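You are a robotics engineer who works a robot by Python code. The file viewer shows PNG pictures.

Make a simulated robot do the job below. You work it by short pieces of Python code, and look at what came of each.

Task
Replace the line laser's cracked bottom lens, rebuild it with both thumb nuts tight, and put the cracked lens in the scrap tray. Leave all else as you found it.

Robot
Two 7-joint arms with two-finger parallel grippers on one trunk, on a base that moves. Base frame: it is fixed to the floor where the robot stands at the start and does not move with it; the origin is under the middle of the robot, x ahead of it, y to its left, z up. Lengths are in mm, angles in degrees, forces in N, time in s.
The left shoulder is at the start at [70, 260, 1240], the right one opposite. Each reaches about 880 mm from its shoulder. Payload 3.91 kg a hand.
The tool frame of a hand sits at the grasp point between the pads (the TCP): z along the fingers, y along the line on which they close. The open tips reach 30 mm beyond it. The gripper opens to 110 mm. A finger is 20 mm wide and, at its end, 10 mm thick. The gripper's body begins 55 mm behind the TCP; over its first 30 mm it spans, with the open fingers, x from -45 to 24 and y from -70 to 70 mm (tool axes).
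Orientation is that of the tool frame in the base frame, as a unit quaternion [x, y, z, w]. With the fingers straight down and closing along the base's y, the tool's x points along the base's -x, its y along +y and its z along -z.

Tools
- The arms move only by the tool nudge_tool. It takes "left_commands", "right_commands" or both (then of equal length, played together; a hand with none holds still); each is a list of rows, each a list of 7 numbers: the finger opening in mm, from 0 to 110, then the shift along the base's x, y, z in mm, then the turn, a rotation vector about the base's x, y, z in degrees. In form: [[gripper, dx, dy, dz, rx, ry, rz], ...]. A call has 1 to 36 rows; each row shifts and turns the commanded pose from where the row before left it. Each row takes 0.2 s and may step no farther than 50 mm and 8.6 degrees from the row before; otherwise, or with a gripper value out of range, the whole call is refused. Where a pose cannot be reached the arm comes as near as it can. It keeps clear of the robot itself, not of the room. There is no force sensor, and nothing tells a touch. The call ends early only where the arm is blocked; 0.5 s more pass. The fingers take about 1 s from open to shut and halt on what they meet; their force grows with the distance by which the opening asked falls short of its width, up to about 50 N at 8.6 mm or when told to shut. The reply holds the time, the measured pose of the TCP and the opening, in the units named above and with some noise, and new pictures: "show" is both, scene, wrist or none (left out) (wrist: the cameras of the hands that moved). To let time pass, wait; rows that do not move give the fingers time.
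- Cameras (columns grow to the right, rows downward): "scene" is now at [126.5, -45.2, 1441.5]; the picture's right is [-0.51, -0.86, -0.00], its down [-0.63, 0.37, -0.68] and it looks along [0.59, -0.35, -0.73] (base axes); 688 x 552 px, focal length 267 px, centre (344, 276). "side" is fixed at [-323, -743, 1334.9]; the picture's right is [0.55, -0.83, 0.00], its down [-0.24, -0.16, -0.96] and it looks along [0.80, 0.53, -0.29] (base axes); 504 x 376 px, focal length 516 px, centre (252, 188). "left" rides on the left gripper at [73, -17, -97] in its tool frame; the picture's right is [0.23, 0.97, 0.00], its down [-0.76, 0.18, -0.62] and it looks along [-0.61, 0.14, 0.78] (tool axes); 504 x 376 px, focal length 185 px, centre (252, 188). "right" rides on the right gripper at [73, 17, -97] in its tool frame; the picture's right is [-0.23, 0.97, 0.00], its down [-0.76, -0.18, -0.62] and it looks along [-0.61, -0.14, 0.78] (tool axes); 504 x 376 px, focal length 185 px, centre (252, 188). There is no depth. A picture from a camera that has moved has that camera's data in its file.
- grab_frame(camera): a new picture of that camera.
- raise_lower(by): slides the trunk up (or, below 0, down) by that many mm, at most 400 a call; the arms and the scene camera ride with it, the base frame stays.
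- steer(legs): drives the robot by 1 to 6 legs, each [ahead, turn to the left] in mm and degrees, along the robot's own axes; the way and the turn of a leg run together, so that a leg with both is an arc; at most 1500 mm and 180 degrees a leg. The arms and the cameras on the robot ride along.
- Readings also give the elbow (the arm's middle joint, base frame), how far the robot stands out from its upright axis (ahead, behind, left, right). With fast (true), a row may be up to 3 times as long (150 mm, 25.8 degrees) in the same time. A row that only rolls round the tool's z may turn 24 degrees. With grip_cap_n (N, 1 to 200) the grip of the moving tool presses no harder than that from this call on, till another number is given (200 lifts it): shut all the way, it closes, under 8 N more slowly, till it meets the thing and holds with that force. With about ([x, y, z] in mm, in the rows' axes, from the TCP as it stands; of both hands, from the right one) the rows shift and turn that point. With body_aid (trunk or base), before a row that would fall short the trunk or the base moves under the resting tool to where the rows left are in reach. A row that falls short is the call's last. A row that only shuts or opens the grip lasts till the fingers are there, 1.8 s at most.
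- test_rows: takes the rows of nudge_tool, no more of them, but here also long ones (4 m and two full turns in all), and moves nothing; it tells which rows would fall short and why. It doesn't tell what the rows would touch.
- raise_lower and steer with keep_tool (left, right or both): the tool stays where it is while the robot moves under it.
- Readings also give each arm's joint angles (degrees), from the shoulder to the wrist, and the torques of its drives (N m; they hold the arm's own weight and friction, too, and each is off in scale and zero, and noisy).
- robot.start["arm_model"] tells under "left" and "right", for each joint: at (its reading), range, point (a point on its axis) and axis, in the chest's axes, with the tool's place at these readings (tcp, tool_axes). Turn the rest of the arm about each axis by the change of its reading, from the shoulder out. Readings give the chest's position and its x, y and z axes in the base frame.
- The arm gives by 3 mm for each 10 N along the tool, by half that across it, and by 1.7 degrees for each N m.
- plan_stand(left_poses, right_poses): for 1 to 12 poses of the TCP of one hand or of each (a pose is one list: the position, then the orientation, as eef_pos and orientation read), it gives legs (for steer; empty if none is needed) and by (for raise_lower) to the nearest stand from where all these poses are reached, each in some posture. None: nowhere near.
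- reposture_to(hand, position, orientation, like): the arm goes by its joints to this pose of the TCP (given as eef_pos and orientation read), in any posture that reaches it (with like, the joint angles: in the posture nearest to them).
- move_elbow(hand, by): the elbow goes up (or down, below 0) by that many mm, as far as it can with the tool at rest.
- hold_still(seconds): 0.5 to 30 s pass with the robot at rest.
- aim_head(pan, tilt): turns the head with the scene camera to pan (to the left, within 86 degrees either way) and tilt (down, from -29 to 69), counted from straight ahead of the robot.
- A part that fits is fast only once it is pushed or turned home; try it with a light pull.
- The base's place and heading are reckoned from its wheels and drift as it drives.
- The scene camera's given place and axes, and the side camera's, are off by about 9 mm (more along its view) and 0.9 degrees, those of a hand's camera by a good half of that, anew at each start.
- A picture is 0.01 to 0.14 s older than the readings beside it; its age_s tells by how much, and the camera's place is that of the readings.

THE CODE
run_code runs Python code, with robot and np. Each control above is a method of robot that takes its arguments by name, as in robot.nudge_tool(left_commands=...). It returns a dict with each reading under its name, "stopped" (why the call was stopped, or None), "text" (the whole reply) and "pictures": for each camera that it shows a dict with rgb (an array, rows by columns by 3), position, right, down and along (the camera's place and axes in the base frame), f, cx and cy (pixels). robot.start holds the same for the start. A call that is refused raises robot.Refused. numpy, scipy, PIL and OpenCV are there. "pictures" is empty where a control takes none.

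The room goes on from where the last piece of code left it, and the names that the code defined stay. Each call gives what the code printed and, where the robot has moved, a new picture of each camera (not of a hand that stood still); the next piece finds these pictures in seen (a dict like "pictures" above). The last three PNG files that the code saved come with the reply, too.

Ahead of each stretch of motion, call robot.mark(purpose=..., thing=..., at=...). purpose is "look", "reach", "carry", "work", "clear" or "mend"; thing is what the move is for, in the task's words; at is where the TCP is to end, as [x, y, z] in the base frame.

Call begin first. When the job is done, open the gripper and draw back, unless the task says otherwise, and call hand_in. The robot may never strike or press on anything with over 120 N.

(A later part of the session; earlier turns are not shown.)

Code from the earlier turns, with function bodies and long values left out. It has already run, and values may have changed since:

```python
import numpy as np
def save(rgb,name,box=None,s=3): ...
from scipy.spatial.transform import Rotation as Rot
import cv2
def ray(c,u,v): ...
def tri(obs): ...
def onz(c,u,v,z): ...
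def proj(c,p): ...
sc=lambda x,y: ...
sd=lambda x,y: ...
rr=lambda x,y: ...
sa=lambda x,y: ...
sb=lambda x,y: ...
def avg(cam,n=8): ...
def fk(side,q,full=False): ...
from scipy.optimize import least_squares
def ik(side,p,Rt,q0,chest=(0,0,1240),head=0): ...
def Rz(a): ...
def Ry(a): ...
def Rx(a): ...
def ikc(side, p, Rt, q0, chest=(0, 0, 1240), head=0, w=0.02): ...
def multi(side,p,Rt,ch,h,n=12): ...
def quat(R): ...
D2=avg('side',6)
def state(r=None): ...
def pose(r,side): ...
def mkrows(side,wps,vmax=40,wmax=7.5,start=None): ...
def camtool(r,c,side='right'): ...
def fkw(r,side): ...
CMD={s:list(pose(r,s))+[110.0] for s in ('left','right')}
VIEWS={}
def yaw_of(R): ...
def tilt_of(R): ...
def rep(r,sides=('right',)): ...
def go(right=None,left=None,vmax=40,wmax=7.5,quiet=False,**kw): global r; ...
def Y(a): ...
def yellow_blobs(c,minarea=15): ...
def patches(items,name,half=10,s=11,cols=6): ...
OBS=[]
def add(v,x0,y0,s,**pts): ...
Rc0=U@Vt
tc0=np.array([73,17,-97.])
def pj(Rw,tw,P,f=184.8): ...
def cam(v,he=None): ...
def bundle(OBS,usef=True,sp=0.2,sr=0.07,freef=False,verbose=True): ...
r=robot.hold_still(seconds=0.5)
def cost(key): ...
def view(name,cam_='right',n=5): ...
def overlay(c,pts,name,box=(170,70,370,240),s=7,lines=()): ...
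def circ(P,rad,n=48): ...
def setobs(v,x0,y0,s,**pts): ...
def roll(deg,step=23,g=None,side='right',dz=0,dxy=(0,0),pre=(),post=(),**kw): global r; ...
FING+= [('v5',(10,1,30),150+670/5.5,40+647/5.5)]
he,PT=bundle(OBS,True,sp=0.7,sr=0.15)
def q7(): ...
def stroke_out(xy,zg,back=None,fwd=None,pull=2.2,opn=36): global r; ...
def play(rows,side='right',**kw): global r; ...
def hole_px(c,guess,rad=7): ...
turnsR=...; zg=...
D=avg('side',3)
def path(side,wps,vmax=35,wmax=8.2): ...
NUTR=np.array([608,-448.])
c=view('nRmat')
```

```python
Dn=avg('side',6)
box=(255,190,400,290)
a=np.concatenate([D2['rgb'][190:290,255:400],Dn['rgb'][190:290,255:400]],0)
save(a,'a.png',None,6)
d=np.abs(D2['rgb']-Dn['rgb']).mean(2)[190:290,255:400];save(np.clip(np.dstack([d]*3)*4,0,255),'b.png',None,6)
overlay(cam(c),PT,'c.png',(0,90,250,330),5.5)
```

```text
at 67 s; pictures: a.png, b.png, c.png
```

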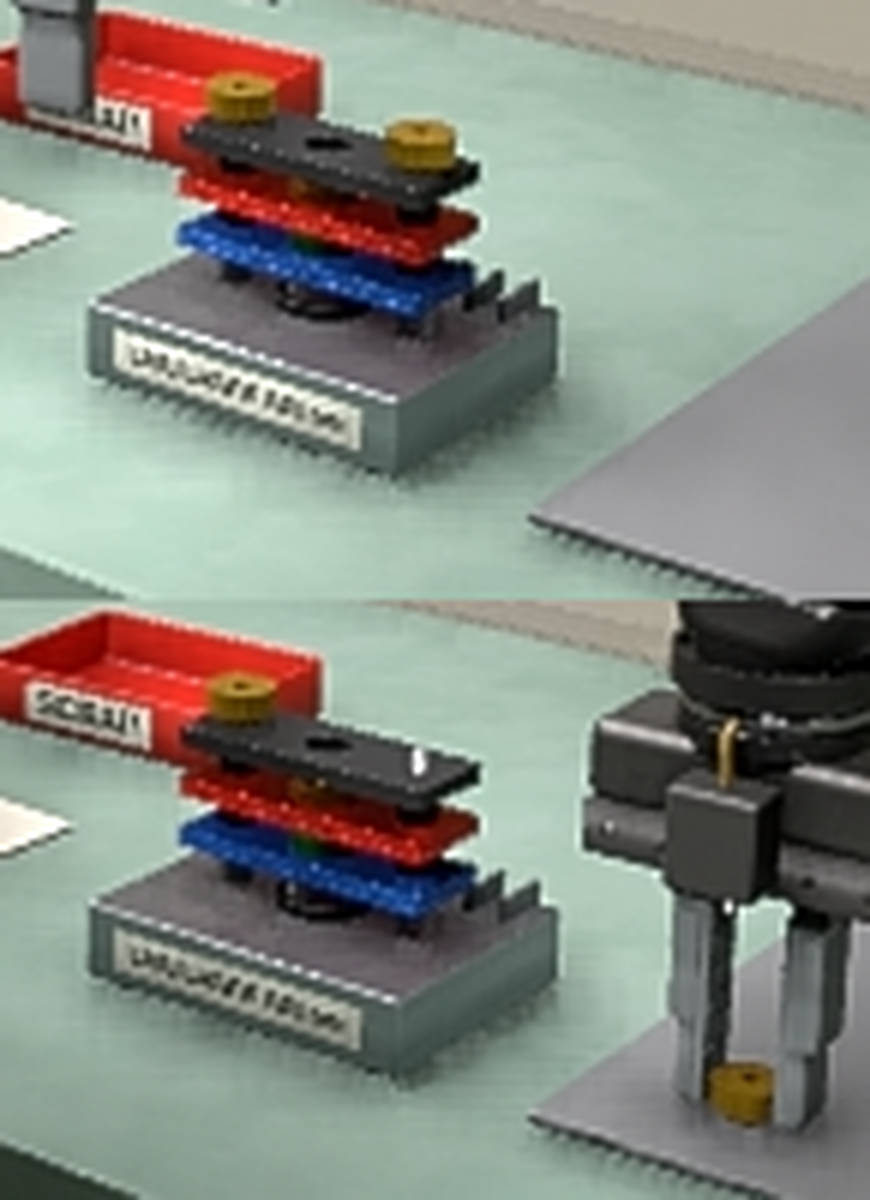

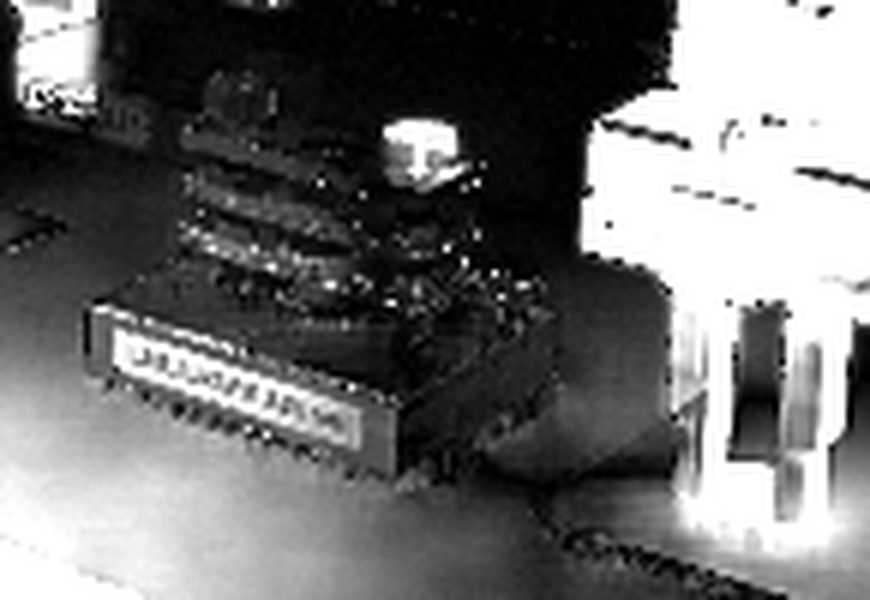

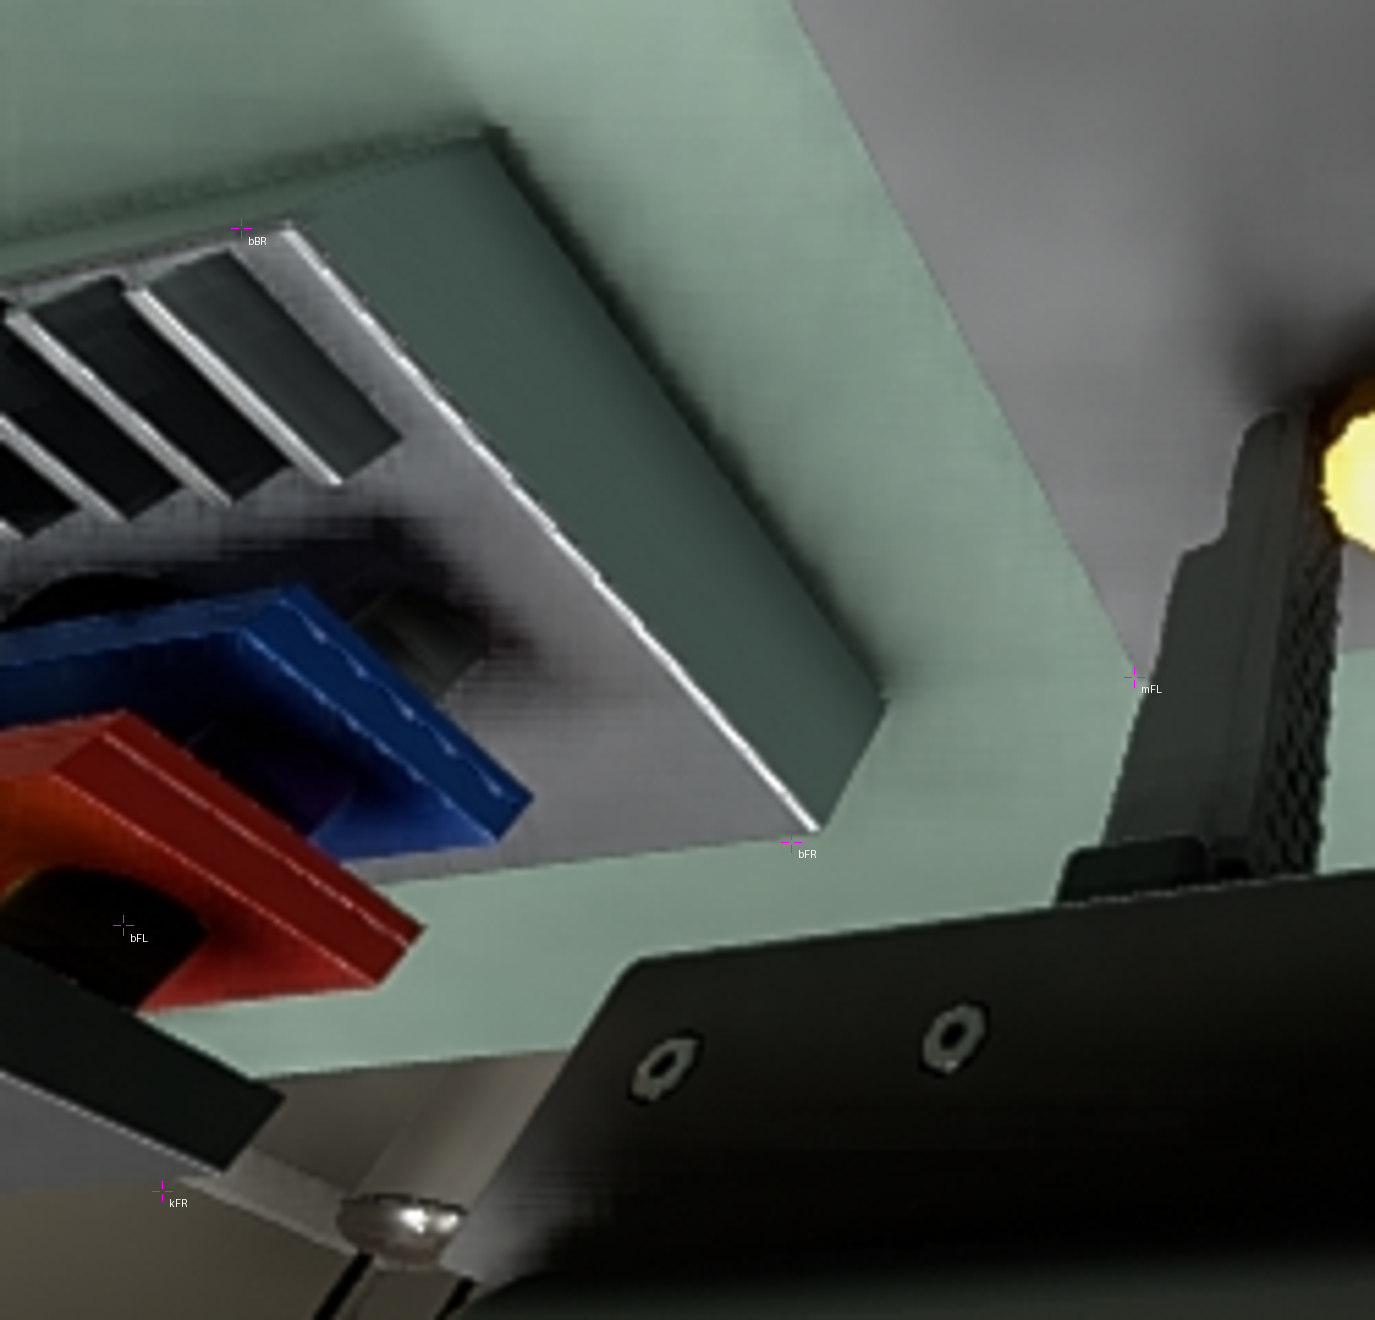

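```python
c=VIEWS['nRmat'];c['p']=(c['pr']+c['pk'])/2
OBS=[o for o in OBS if o[1]!='bBL']+[['v7','bBL',110+166/5.5,40+375/5.5]]
add('nRmat',0,90,5.5,bBR=(290,225),bFR=(820,829),kFR=(222,1172))
def bundle(OBS,sp=0.7,sr=0.15,sf=0.05,sk=1e-4,verbose=True,loose={},planes=()):
    vs=sorted({o[0] for o in OBS});ks=sorted({o[1] for o in OBS})
    P0=[]
    for k in ks:
        ob=[(cam(o[0]),o[2],o[3]) for o in OBS if o[1]==k]
        P0.append(PT[k] if k in PT and k!='bBL' else (tri(ob)[0] if len(ob)>1 else onz(*ob[0],883)))
    P0=np.array(P0);N=10
    SP=np.array([loose.get(v,sp) for v in vs])[:,None]
    def un(x):
        return tc0+x[:3],Rc0@Rot.from_rotvec(np.radians(x[3:6])).as_matrix(),184.8+x[6],x[7:9],x[9],x[N:N+6*len(vs)].reshape(-1,6),P0+x[N+6*len(vs):].reshape(-1,3)
    def pj2(Rw,tw,P,f,k):
        q=Rw.T@(np.asarray(P,float)-tw);n=q[:2]/q[2];n=n*(1+k*(n@n));return np.array([252,188])+f*n
    def f(x):
        t,Rc,ff,fg,kk,dv,Pp=un(x);res=[];cs={}
        for i,v in enumerate(vs):
            R=Rot.from_rotvec(np.radians(dv[i,3:])).as_matrix()@VIEWS[v]['R'];p=VIEWS[v]['p']+dv[i,:3];cs[v]=(R@Rc,p+R@t)
        for v,k,u,w in OBS: res+=list((pj2(*cs[v],Pp[ks.index(k)],ff,kk)-[u,w])/0.3)
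        for v,k,u,w in FING:
            res+=list((pj2(Rc,t,[k[0]*(1+fg[0]/10),k[1]*VIEWS[v]['w']/2,k[2]+fg[1]],ff,kk)-[u,w])/0.4)
        for grp in planes:
            z=np.array([Pp[ks.index(k)][2] for k in grp]);res+=list((z-z.mean())/0.2)
        return np.r_[res,x[:3]/4,x[3:6]/0.6,x[6]/sf,fg/0.7,kk/sk,(dv[:,:3]/SP).ravel(),(dv[:,3:]/sr).ravel(),(Pp-P0).ravel()/100]
    s=least_squares(f,np.zeros(N+6*len(vs)+3*len(ks)),loss='soft_l1',f_scale=2,x_scale='jac')
    t,Rc,ff,fg,kk,dv,Pp=un(s.x);sd=np.sqrt(np.diag(np.linalg.inv(s.jac.T@s.jac)))
    if verbose:
        with np.printoptions(precision=2):
            print('cost',s.cost,'t',t,'rot',s.x[3:6],'f',ff,'k',kk,'fg',fg,'sd',sd[:N],'rms px',np.sqrt(np.mean(s.fun[:2*len(OBS)]**2))*0.3)
            if verbose>1:
                print('fing res',s.fun[2*len(OBS):2*len(OBS)+2*len(FING)]*0.4)
                for i,v in enumerate(vs): print(v,dv[i],VIEWS[v]['p']+dv[i,:3])
                for i,k in enumerate(ks): print(k,Pp[i],sd[N+6*len(vs)+3*i:][:3])
    return {'t':t,'R':Rc,'f':ff,'k':kk,'dv':dict(zip(vs,dv))},dict(zip(ks,Pp))
PL=[('bBR','bFR','bFL','bBL'),('kFR','kFL','kBR','kBL'),('mFL','mBL'),('nL','nR')]
h1,P1=bundle(OBS,loose={'nRmat':5},planes=PL,verbose=2)
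h2,P2=bundle(OBS,sf=10,planes=PL,verbose=1)
h3,P3=bundle(OBS,sf=10,sk=0.1,planes=PL,verbose=2)
```

```text
cost 56.74561294478444 t [ 76.79  16.09 -91.7 ] rot [ 0.49 -0.78 -0.63] f 184.7996288327545 k -1.0958791331387798e-06 fg [-0.9  -0.14] sd [0.41 0.39 0.83 0.12 0.14 0.14 0.05 0.18 0.7  0.  ] rms px 0.2090772031924137
fing res [ 0.59 -0.58  0.61  0.99 -1.32  0.25  0.8  -0.17  0.44 -0.21 -0.65  0.07
 -0.48  0.27 -0.43 -0.41  0.61 -0.21 -0.65  0.35]
nRmat [ 2.2   2.79  1.43  0.01  0.15 -0.09] [ 607.11 -444.83  893.59]
v0 [ 0.01  0.15 -0.2   0.01  0.09  0.03] [ 502.31 -554.57 1084.67]
v1 [ 0.55 -0.53  0.29 -0.13 -0.15 -0.06] [ 616.49 -335.94 1064.61]
v2 [ 0.43  0.22 -0.14 -0.19  0.01  0.  ] [ 627.81 -306.68 1034.95]
v3 [-0.35  0.42 -0.49  0.1   0.12  0.05] [ 633.02 -300.57 1010.6 ]
v4 [ 0.13  0.44 -0.36 -0.06 -0.09  0.09] [ 633.98 -309.2   980.63]
v5 [-0.09  0.28  0.12  0.03 -0.04  0.03] [ 633.93 -309.24  980.81]
v6 [-0.4  -0.27  0.73  0.1  -0.06 -0.01] [ 633.85 -309.48  980.61]
v7 [-0.08 -0.69 -0.49 -0.01 -0.03 -0.03] [ 635.04 -309.79  981.09]
v8 [-0.21 -0.14  0.57  0.02  0.08 -0.02] [ 634.18 -309.22  981.15]
bBL [ 701.86 -210.55  882.76] [0.7  0.8  1.12]
bBR [ 682.83 -345.18  882.89] [0.47 0.41 1.1 ]
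bFL [ 596.9  -196.71  882.77] [0.56 0.71 1.12]
bFR [ 578.25 -330.09  882.62] [0.36 0.37 1.09]
foot [ 725.34 -111.98  852.42] [2.04 2.56 3.07]
kBL [ 665.96 -220.97  945.81] [0.58 0.68 0.97]
kBR [ 651.48 -325.67  945.69] [0.4  0.36 0.95]
kFL [ 628.37 -215.95  945.77] [0.5  0.57 0.96]
kFR [ 613.37 -319.64  945.76] [0.34 0.32 0.95]
mBL [ 887.35 -421.45  854.3 ] [1.37 1.   1.27]
mFL [ 571.11 -382.92  854.32] [0.42 0.49 1.24]
nL [ 645.28 -231.84  959.64] [0.49 0.5  0.93]
nR [ 634.51 -309.42  959.67] [0.39 0.31 0.94]
cost 63.986463082687465 t [ 76.99  16.13 -92.04] rot [ 0.51 -0.8  -0.58] f 184.68553497576875 k -3.3544099128844875e-06 fg [-0.84 -0.13] sd [0.52 0.41 0.95 0.12 0.14 0.14 0.88 0.17 0.7  0.  ] rms px 0.2091094884476021
cost 62.15848405860841 t [ 76.1  15.9 -90.9] rot [ 0.52 -0.8  -0.6 ] f 183.258700379101 k -0.01038051747682548 fg [-0.87 -0.15] sd [0.7  0.42 1.13 0.12 0.14 0.14 1.17 0.17 0.7  0.01] rms px 0.21394344204237667
fing res [ 0.66 -0.55  0.71  1.05 -1.31  0.25  0.89 -0.13  0.56 -0.14 -0.67  0.06
 -0.28  0.33 -0.21 -0.34  0.45 -0.18 -0.63  0.35]
nRmat [ 1.36  1.47  0.46  0.04  0.14 -0.2 ] [ 606.27 -446.15  892.63]
v0 [-0.34 -0.2  -0.49 -0.09  0.22  0.  ] [ 501.96 -554.92 1084.39]
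v1 [ 0.55 -0.54  0.25 -0.08 -0.14 -0.02] [ 616.49 -335.95 1064.57]
v2 [ 0.44  0.13 -0.09 -0.15 -0.    0.02] [ 627.82 -306.77 1035.01]
v3 [-0.36  0.35 -0.53  0.09  0.1   0.06] [ 633.01 -300.65 1010.56]
v4 [ 0.02  0.34 -0.4  -0.08 -0.07  0.09] [ 633.87 -309.31  980.59]
v5 [-0.2   0.18  0.07 -0.01 -0.04  0.02] [ 633.82 -309.34  980.75]
v6 [-0.49 -0.34  0.66  0.08 -0.05 -0.01] [ 633.77 -309.55  980.54]
v7 [-0.26 -0.82 -0.47  0.   -0.01 -0.02] [ 634.86 -309.93  981.12]
v8 [-0.34 -0.26  0.55  0.    0.09 -0.03] [ 634.05 -309.33  981.12]
bBL [ 702.56 -209.63  881.83] [0.71 0.83 1.04]
bBR [ 683.01 -345.62  881.95] [0.42 0.41 1.02]
bFL [ 596.27 -195.51  881.84] [0.63 0.77 1.04]
bFR [ 577.64 -330.38  881.71] [0.38 0.36 1.01]
foot [ 726.67 -108.6   850.21] [2.14 3.06 3.17]
kBL [ 666.05 -220.66  945.79] [0.57 0.65 0.95]
kBR [ 651.34 -325.81  945.69] [0.39 0.36 0.94]
kFL [ 628.16 -215.58  945.75] [0.52 0.54 0.95]
kFR [ 613.15 -319.77  945.76] [0.33 0.31 0.93]
mBL [ 890.27 -423.61  853.13] [1.94 1.34 1.26]
mFL [ 570.11 -383.81  853.13] [0.51 0.54 1.23]
nL [ 645.2  -231.68  959.63] [0.49 0.48 0.92]
nR [ 634.38 -309.54  959.67] [0.39 0.3  0.94]
at 67 s; pictures: none, as the robot has not moved
```

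```python
HE={k:h1[k] for k in('t','R','f')};PT=P1
s2=lambda x,y:(245+x/11,185+y/11)
SO={'nR':s2(880,291),'nL':s2(550,212),'bFR':s2(835,796),'bFL':s2(274,609),'bBR':s2(1133,625),'mFL':s2(1080,1003),'foot':s2(247,469),'mBL':(240+925/5.5,170+335/5.5),'kFL':s2(447,293),'kFR':s2(885,412),'kBR':s2(989,355)}
def pnp(c,obs,PT,sp=10,sr=1.0):
    Rw=np.array([c['right'],c['down'],c['along']]).T;U,_,Vt=np.linalg.svd(Rw);Rw=U@Vt
    def mk(x):
        R=Rot.from_rotvec(np.radians(x[3:])).as_matrix()@Rw;d=dict(c);d.update(position=c['position']+x[:3],right=R[:,0],down=R[:,1],along=R[:,2]);return d
    def f(x):
        d=mk(x);return np.r_[np.concatenate([(proj(d,PT[k])-uv)/0.35 for k,uv in obs.items()]),x[:3]/sp,x[3:]/sr]
    s=least_squares(f,np.zeros(6),loss='soft_l1');
    with np.printoptions(precision=2): print('pnp',s.x,(s.fun[:-6]*0.35).reshape(-1,2).T)
    return mk(s.x)
DC=pnp(D2,SO,PT,sp=15)
def sidecam(img): d=dict(DC);d['rgb']=img['rgb'];return d
nt=lambda z:np.array([606.3,-446,z])
overlay(sidecam(Dn),{'868':nt(868.3),'872':nt(872.5),'mFL':PT['mFL']},'a.png',(335,245,415,295),16,[circ(nt(854.3),12.3),circ(nt(868.3),12.3)])
```

```text
pnp [ 0.32  4.39 -0.94 -0.05  0.51 -0.86] [[ 0.04  0.21  0.32  0.42 -0.22 -0.14 -0.11  0.13 -0.46 -0.49  0.16]
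 [ 0.68  0.24 -0.52  0.03 -0.43  0.62  0.07  0.06 -0.36 -0.29  0.07]]
at 67 s; pictures: a.png
```

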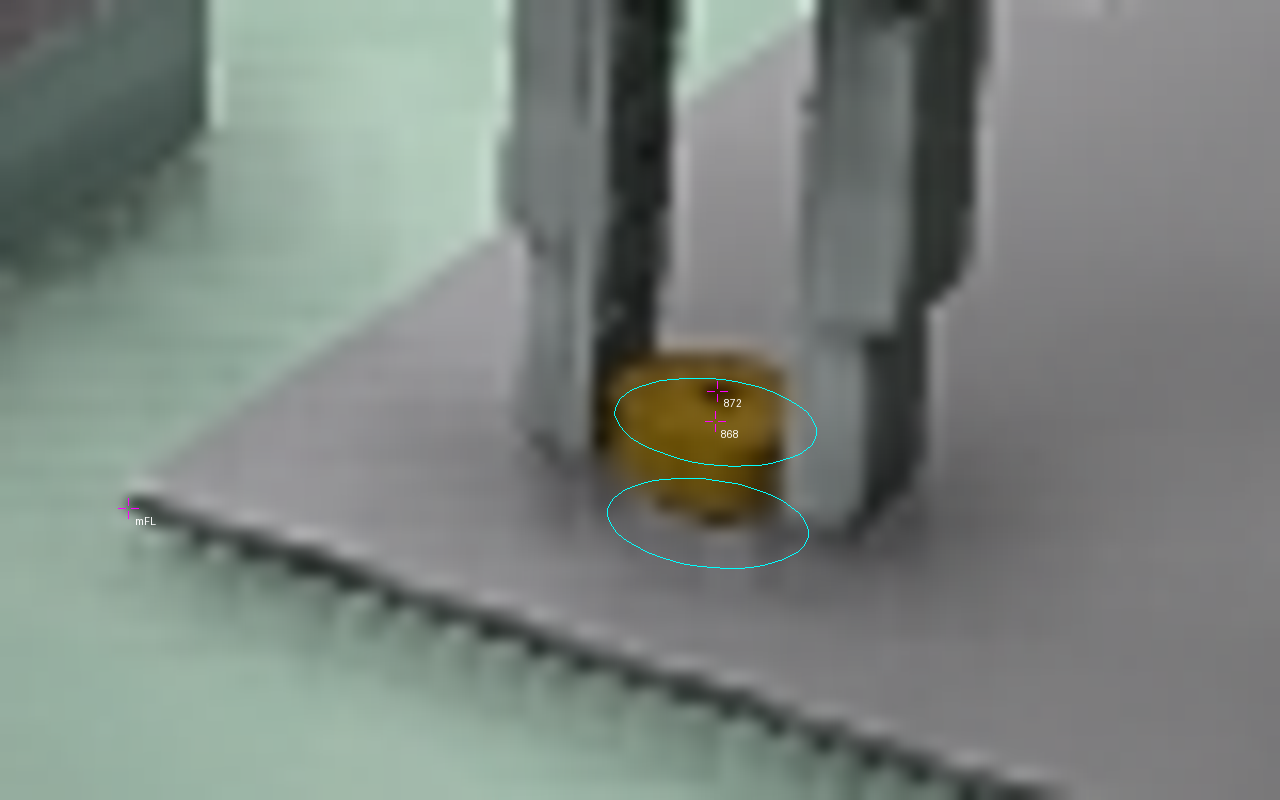

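```python
play([[0,0,0,-2,0,0,0]])
c2=view('nRmat2');print(c2['pk']-c2['pc'],hole_px(c2,(257,178)))
def shift(a,b,box):
    A=a['rgb'].mean(2).astype(np.float32);B=b['rgb'].mean(2).astype(np.float32)
    x0,y0,x1,y1=box;T=A[y0:y1,x0:x1];W=np.array([[1,0,x0],[0,1,y0]],np.float32)
    cc,W=cv2.findTransformECC(T,B,W,cv2.MOTION_TRANSLATION,(3,200,1e-6),None,1)
    return np.round([W[0,2]-x0,W[1,2]-y0],2).tolist(),round(cc,3)
print(shift(c,c2,(40,115,110,160)),shift(c,c2,(410,150,500,190)),shift(c,c2,(245,160,270,195)))
```

```text
t=67.7 right p=[ 604.8 -447.2  892.5] d=[-3.2  0.8  5. ] yaw=173.9 dyaw=[-0.1 -0.2 -0.1] w=24.5 q=[97.2, 24.1, -120.7, 100.7, -61.7, 1.3, -14.7] tq=[16.78, -2.55, 8.29, -1.48, 0.41, -0.38, -0.3] stop=None
[-2.9  0.   4.4] [256.9 177.5]
([0.03999999910593033, 0.3100000023841858], 0.986) ([-0.12999999523162842, -0.20999999344348907], 0.985) ([0.029999999329447746, 0.019999999552965164], 1.0)
at 68 s; pictures: scene, side
```

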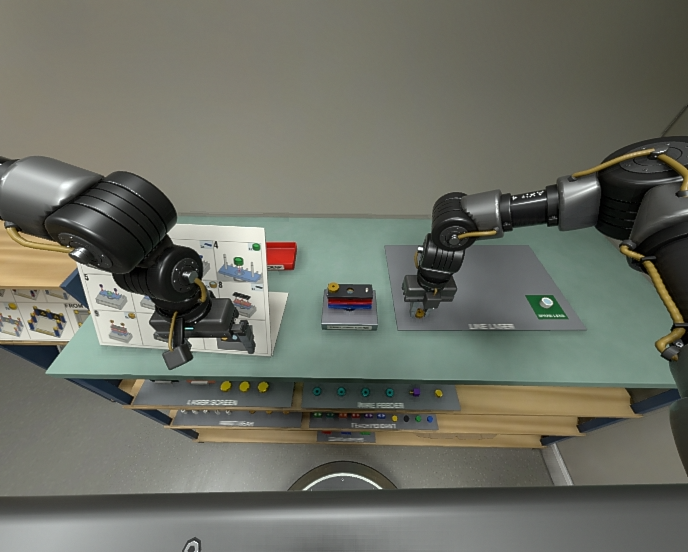

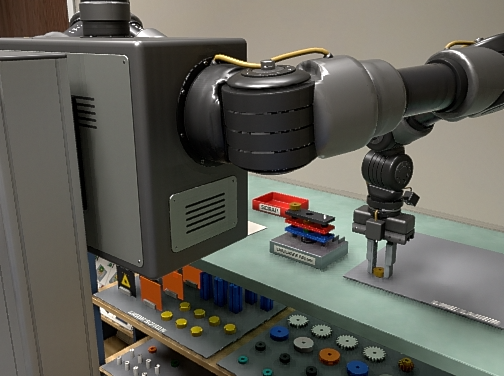

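```python
robot.mark(purpose='clear',thing="right thumb nut",at=[605,-447,930])
play([[0,-2.7,0.5,4.6,0,0,0],[40,0,0,0,0,0,0],[40,0,0,14,0,0,0]])
c=view('nRleft',n=4)
robot.mark(purpose='reach',thing="line laser's left thumb nut",at=[645,-232,1005])
play(path('right',[((607,-440,950),-24,40),((620,-385,1006),-48,40),((638,-270,1012),-64,40),((645,-232,1004),-26,40)]))
c2=view('w1');print(c2['pk']-c2['pc'])
overlay(cam(c),{'n':np.array([605.5,-446.8,871.5])},'a.png',(200,110,320,220),8)
overlay(cam(c2),PT,'b.png',(110,50,350,240),6)
```

```text
t=69.2 right p=[ 604.3 -446.9  905.5] d=[-1.   0.6 -0.6] yaw=173.9 dyaw=[-0.1 -0.2 -0.1] w=40.4 q=[99.2, 24.2, -121.1, 102.5, -61.7, 2.2, -13.3] tq=[21.4, -1.93, 10.35, -1.51, -0.06, -0.05, -0.29] stop=None
t=74.0 right p=[ 643.5 -229.9 1005.4] d=[-1.5  2.1  1.4] yaw=12.1 dyaw=[0.1 0.1 0.1] w=40.4 q=[103.7, -4.7, -107.5, 79.9, -73.8, 16.9, 156.9] tq=[21.1, 2.49, 10.1, -2.72, 0.09, -0.16, -0.33] stop=None
[-1.   0.5 -0.3]
at 74 s; pictures: scene, right, side, a.png, b.png
```

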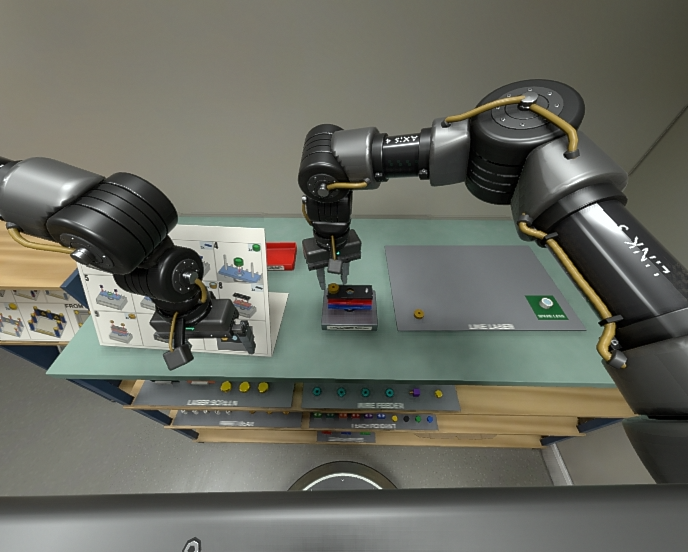

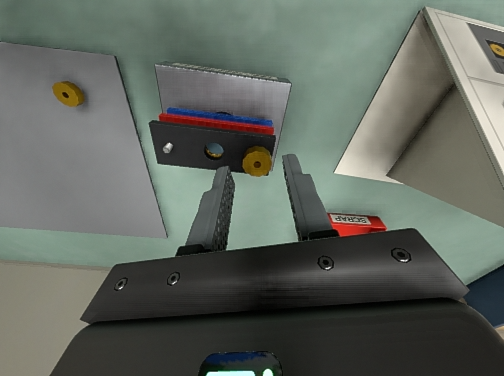

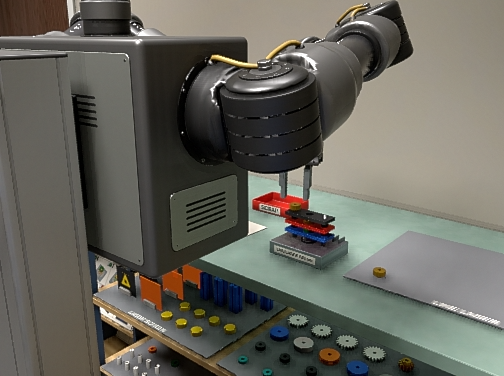

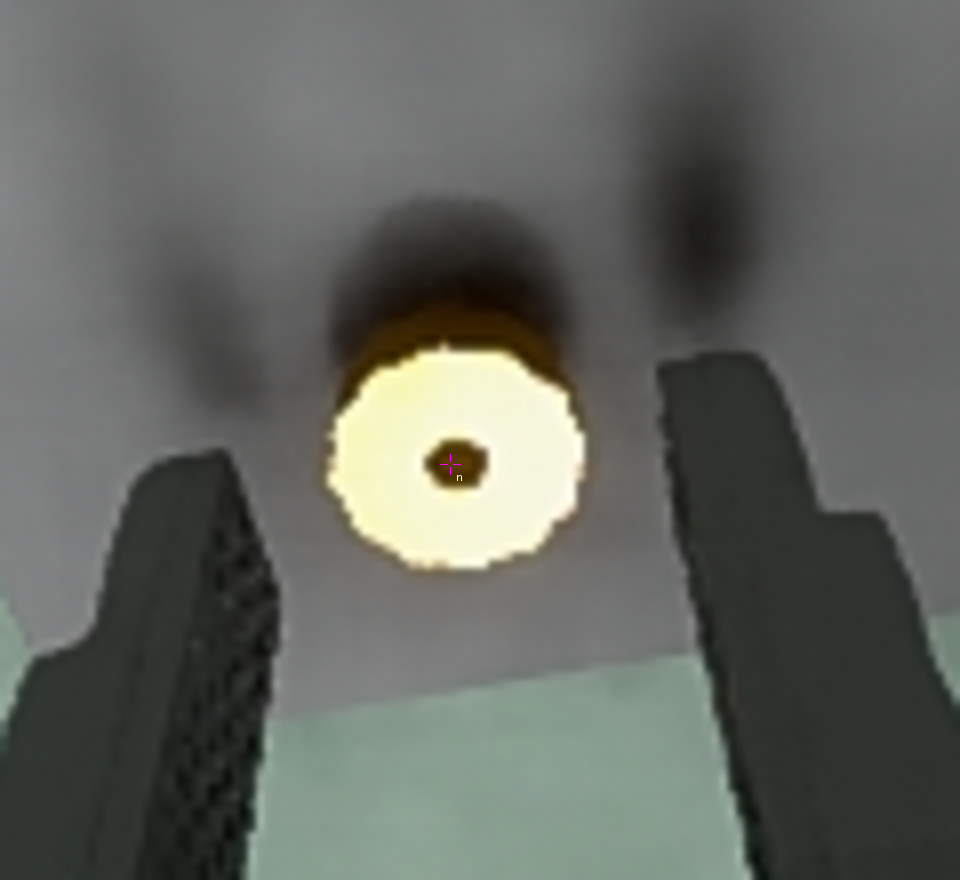

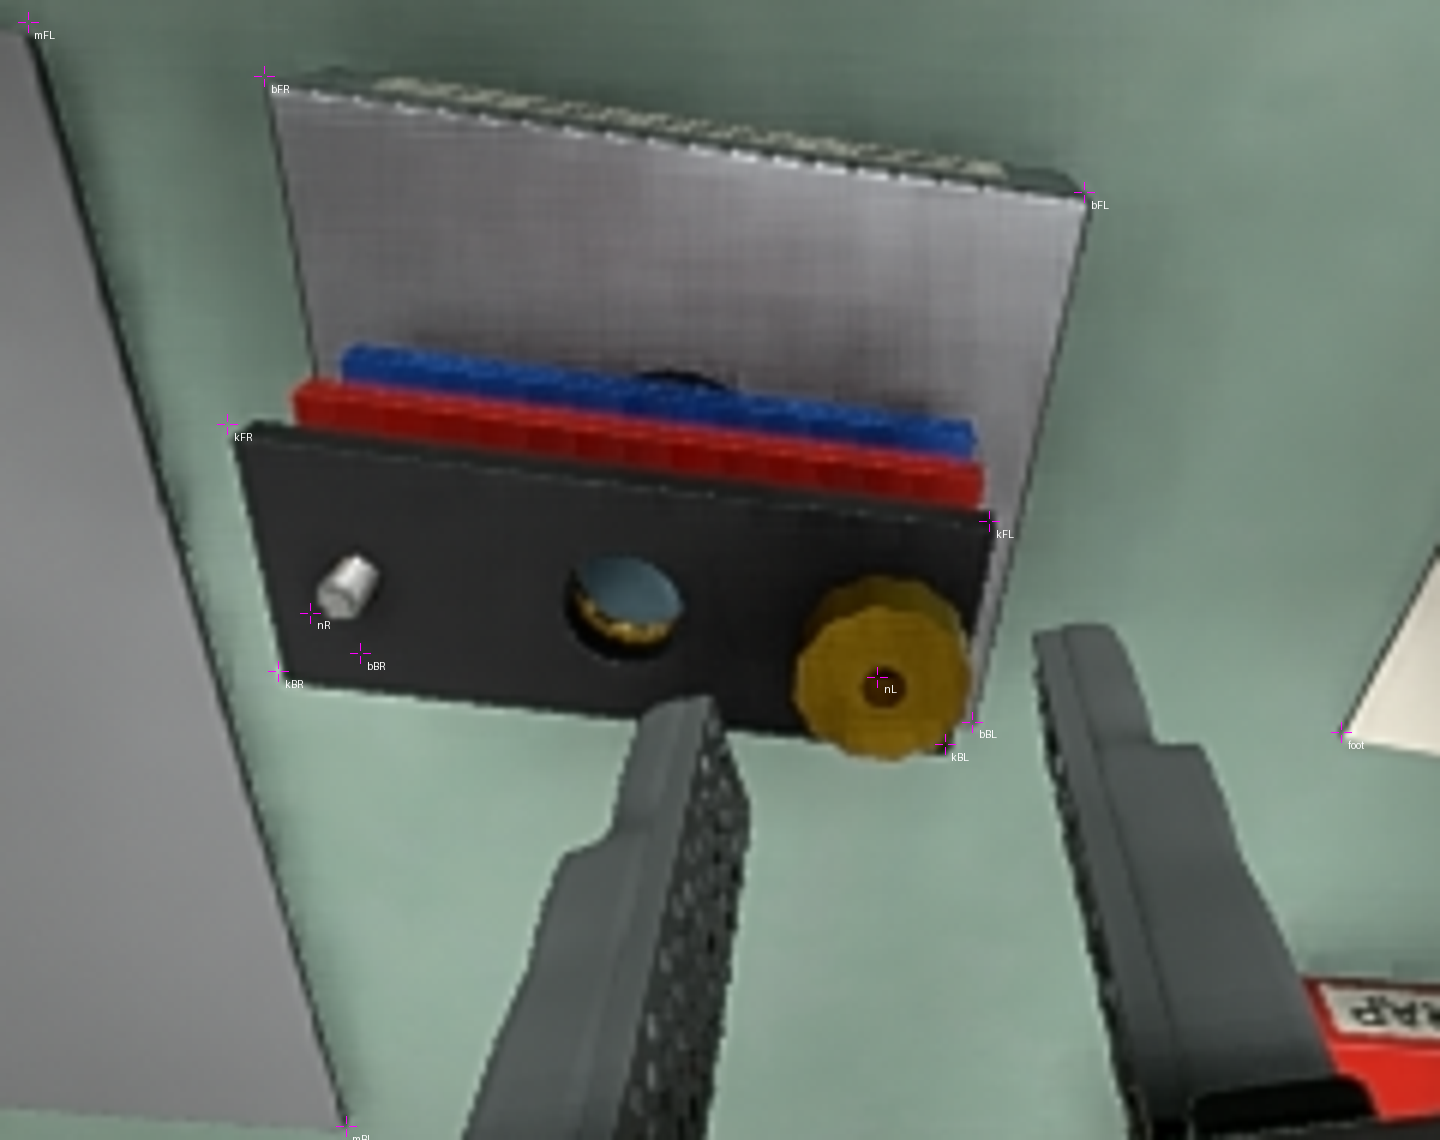

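```python
def locate(c,obs,PTS=None,sp=3,sr=0.12,verbose=True):
    PTS=PTS or PT
    def mk(x):
        d=dict(c);d['p']=c['p']+x[:3];d['R']=Rot.from_rotvec(np.radians(x[3:])).as_matrix()@c['R'];return d
    def f(x):
        d=cam(mk(x));return np.r_[np.concatenate([(proj(d,PTS[k])-uv)/0.3 for k,uv in obs.items()]),x[:3]/sp,x[3:]/np.array([sr,sr,1.0])]
    s=least_squares(f,np.zeros(6),loss='soft_l1');d=mk(s.x)
    if verbose:
        with np.printoptions(precision=2): print('loc',d['p'],'true-cmd',d['p']-c['pc'],'rot',s.x[3:],'yaw',round(yaw_of(d['R']),2),'rms',np.sqrt(np.mean((s.fun[:-6]*0.3)**2)).round(2))
    return d
def px(x0,y0,s,**pts): return {k:np.array([x0+x/s,y0+y/s]) for k,(x,y) in pts.items()}
ob=px(110,50,6,bFR=(268,89),bFL=(1089,203),kFR=(233,438),kFL=(995,526),kBR=(284,682),kBL=(951,754),nL=(884,687))
d=locate(VIEWS['w1'],ob)
def on_line(c,uv,xy):
    o,dd=ray(c,*uv);t=((np.array(xy)-o[:2])@dd[:2])/(dd[:2]@dd[:2]);return o+t*dd
print('rod tip',on_line(cam(d),(110+339/6,50+603/6),PT['nR'][:2]),'mat nut',tri([(cam(d),65.8,95.3),(cam('nRleft'),200+457/8,110+464/8)]))
```

```text
loc [ 643.14 -231.94 1003.4 ] true-cmd [-1.86  0.06 -0.6 ] rot [ 0.02  0.06 -0.19] yaw 11.87 rms 0.28
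rod tip [ 634.7 -309.2  952.4] mat nut (array([ 605.1, -447.1,  870.3]), [0.4, 0.4])
at 74 s; pictures: none, as the robot has not moved
```

```python
robot.mark(purpose='reach',thing="line laser's left thumb nut",at=[645.6,-231.9,981.3])
play(path('right',[((645.8,-231.9,992),-8,38),((645.8,-231.9,981.3),0,38,3)]))
c=view('w2');print(c['pk']-c['pc'],hole_px(c,(257,178)))
overlay(cam(c),PT,'a.png',(90,50,330,240),6)
```

```text
t=75.1 right p=[ 645.5 -230.5  982.2] d=[-0.3  1.4  0.9] yaw=4.1 dyaw=[0.1 0.1 0.1] w=37.7 q=[100.6, -4.8, -107.4, 78.5, -74.0, 14.2, 163.5] tq=[21.88, 2.15, 10.47, -2.27, 0.04, -0.12, -0.25] stop=None
[-1.6  1.2 -0.5] [258.6 176.9]
at 75 s; pictures: scene, right, side, a.png
```

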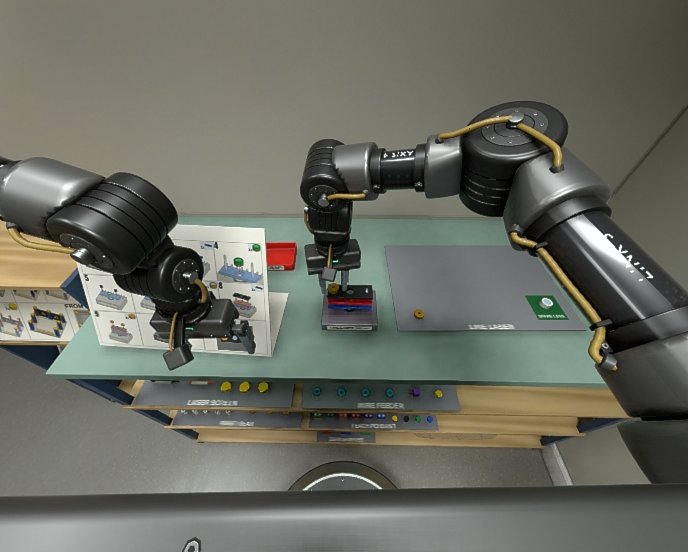

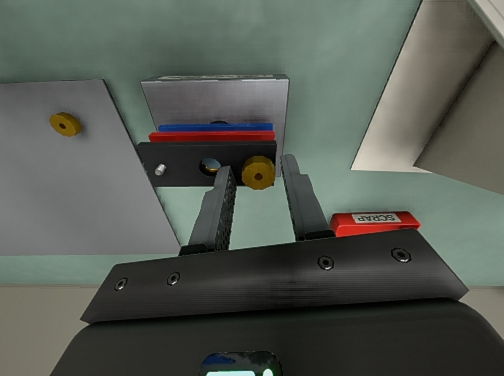

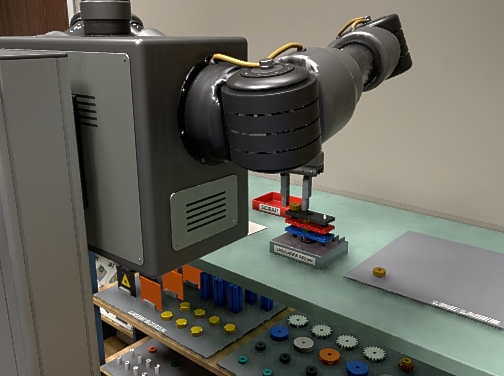

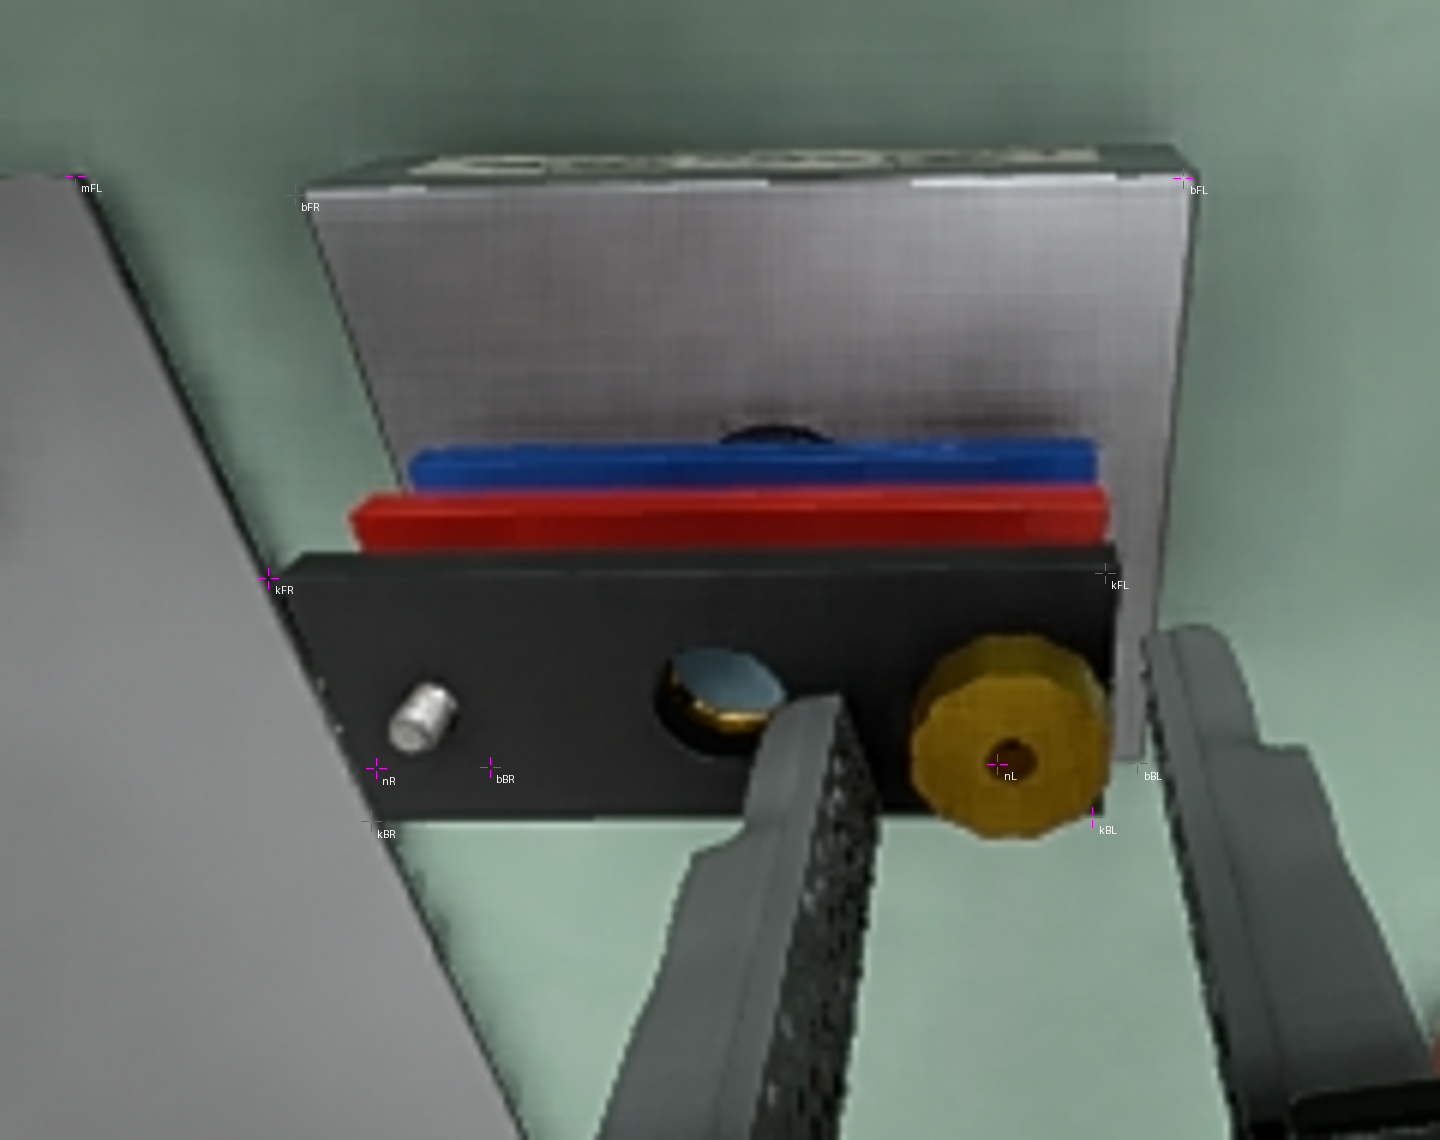

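```python
robot.mark(purpose='work',thing="line laser's left thumb nut",at=[645.4,-231.3,981.2])
play([[30,-0.4,0.6,-0.2,0,0,0],[0,0,0,0,0,0,0]]+[[0,0,0,0,0,0,8]]*3)
c=view('w3',n=3);print(hole_px(c,(257,178)))
overlay(cam(c),PT,'a.png',(110,30,350,240),5)
```

```text
t=77.0 right p=[ 644.7 -230.7  982. ] d=[-0.7  0.6  0.9] yaw=27.8 dyaw=[ 0.2  0.2 -0.2] w=24.9 q=[103.4, -5.4, -111.7, 80.2, -69.4, 17.0, 142.2] tq=[21.28, 2.26, 10.42, -3.11, 0.25, -0.05, -0.36] stop=None
[258.  178.4]
at 77 s; pictures: scene, right, side, a.png
```

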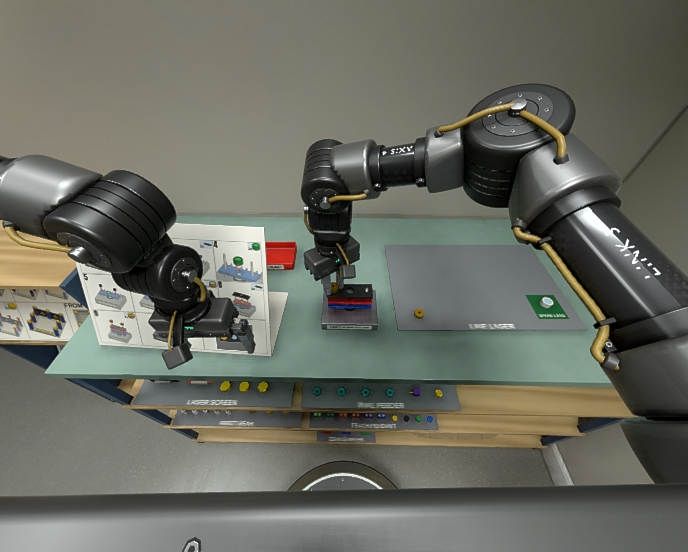

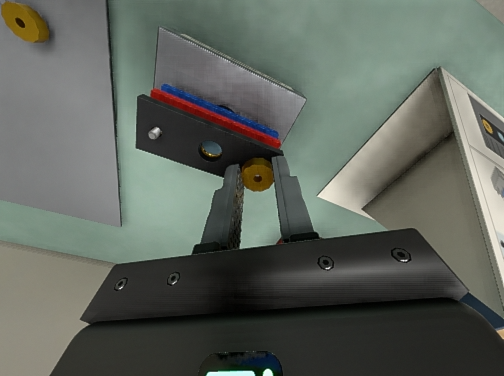

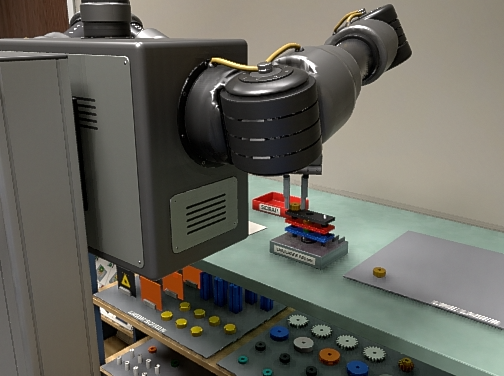

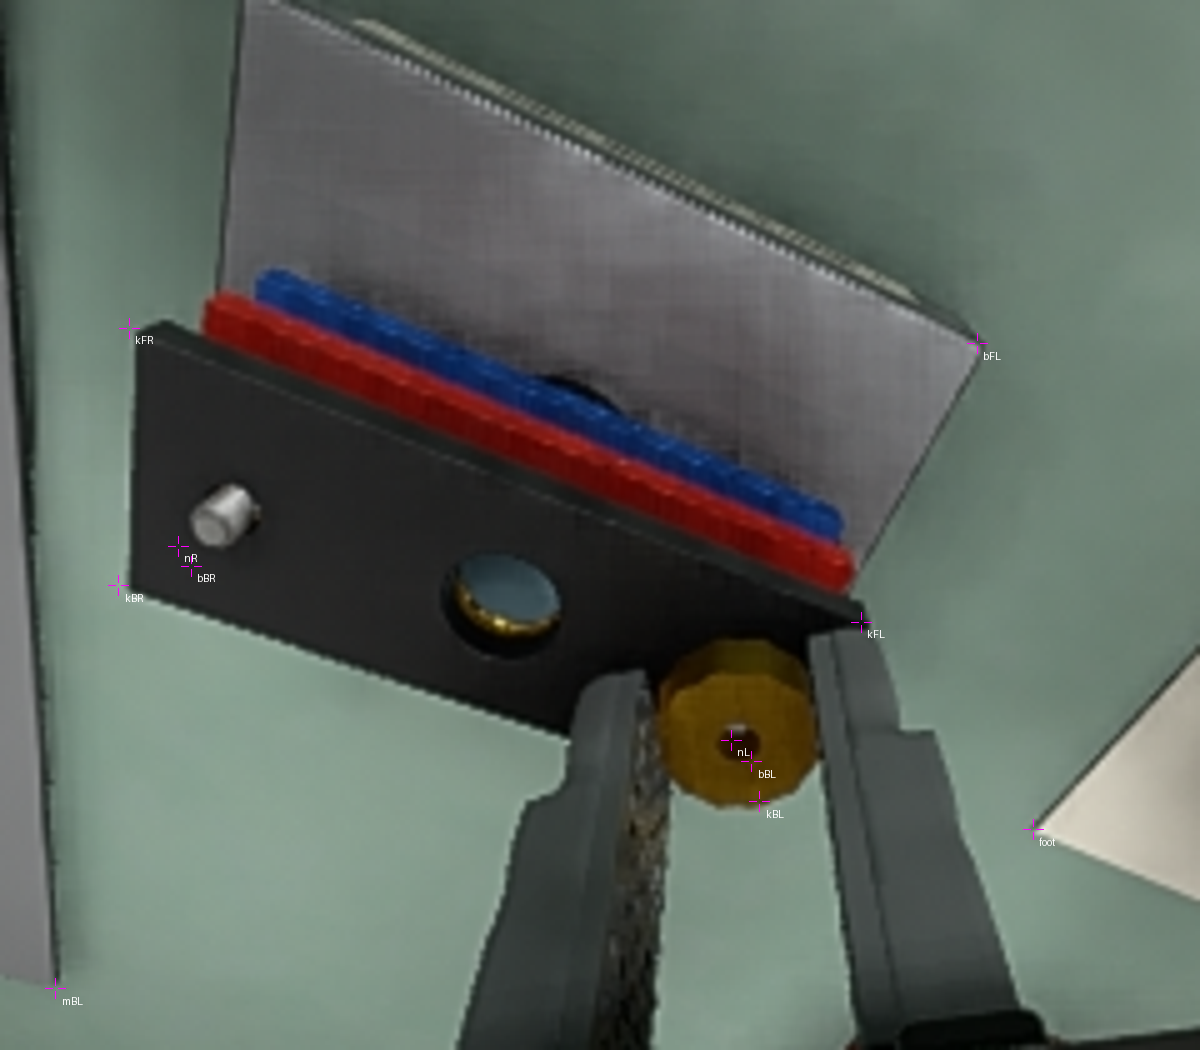

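```python
roll(306,dz=0.9,step=23.9);turnsL=330
zg=982.0
for k in range(5):
    stroke_out((645.4,-231.4),zg,back=328,fwd=328,pull=1.0 if k<2 else 2.8);turnsL+=328
    c=view(f'oL{k}',n=2);print(turnsL,c['pk']-c['pc'],hole_px(c,(257,178)))
    dz=(c['pr'][2]+c['pk'][2])/2-c['pc'][2]
    zg+=0.95
    if r['stopped'] or (k>=2 and dz>-1.3) or k==3: break
overlay(cam(c),PT,'a.png',(130,40,380,250),5.5)
```

```text
t=80.2 right p=[ 643.5 -229.5  981.6] d=[-1.9  1.8 -0.4] yaw=-25.9 dyaw=[0.2 0.1 0.1] w=24.8 q=[112.5, -9.8, -128.4, 84.2, -49.3, 26.2, -154.3] tq=[20.68, 5.44, 7.29, -4.3, -0.22, -0.06, -0.32] stop=None
t=88.4 right p=[ 644.7 -229.8  984.1] d=[-0.7  1.6  1.1] yaw=-25.8 dyaw=[0.3 0.3 0.2] w=24.9 q=[113.2, -10.3, -129.8, 84.3, -47.5, 26.9, -153.7] tq=[22.13, 5.48, 6.6, -5.69, -0.39, -0.05, -0.3] stop=None
658 [-1.1  2.2 -0.6] [257.2 177.8]
t=96.7 right p=[ 642.6 -229.1  984.9] d=[-2.8  2.3  0.9] yaw=-25.8 dyaw=[ 0.2 -0.2  0.2] w=24.9 q=[113.5, -10.0, -129.3, 84.7, -48.0, 26.6, -153.6] tq=[20.19, 5.17, 5.36, -4.15, -0.56, -0.08, -0.32] stop=None
986 [-1.3  1.   0.2] [257.3 178.1]
t=105.0 right p=[ 643.4 -229.6  985.7] d=[-2.   1.8 -1. ] yaw=-25.8 dyaw=[ 0.1 -0.   0.2] w=24.4 q=[113.1, -9.6, -128.1, 84.6, -49.4, 26.4, -154.3] tq=[22.4, 7.23, 7.42, -6.14, -0.69, -0.13, -0.33] stop=None
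1314 [-0.9  2.3 -0.7] [257.2 177.9]
at 105 s; pictures: scene, right, side, a.png
```

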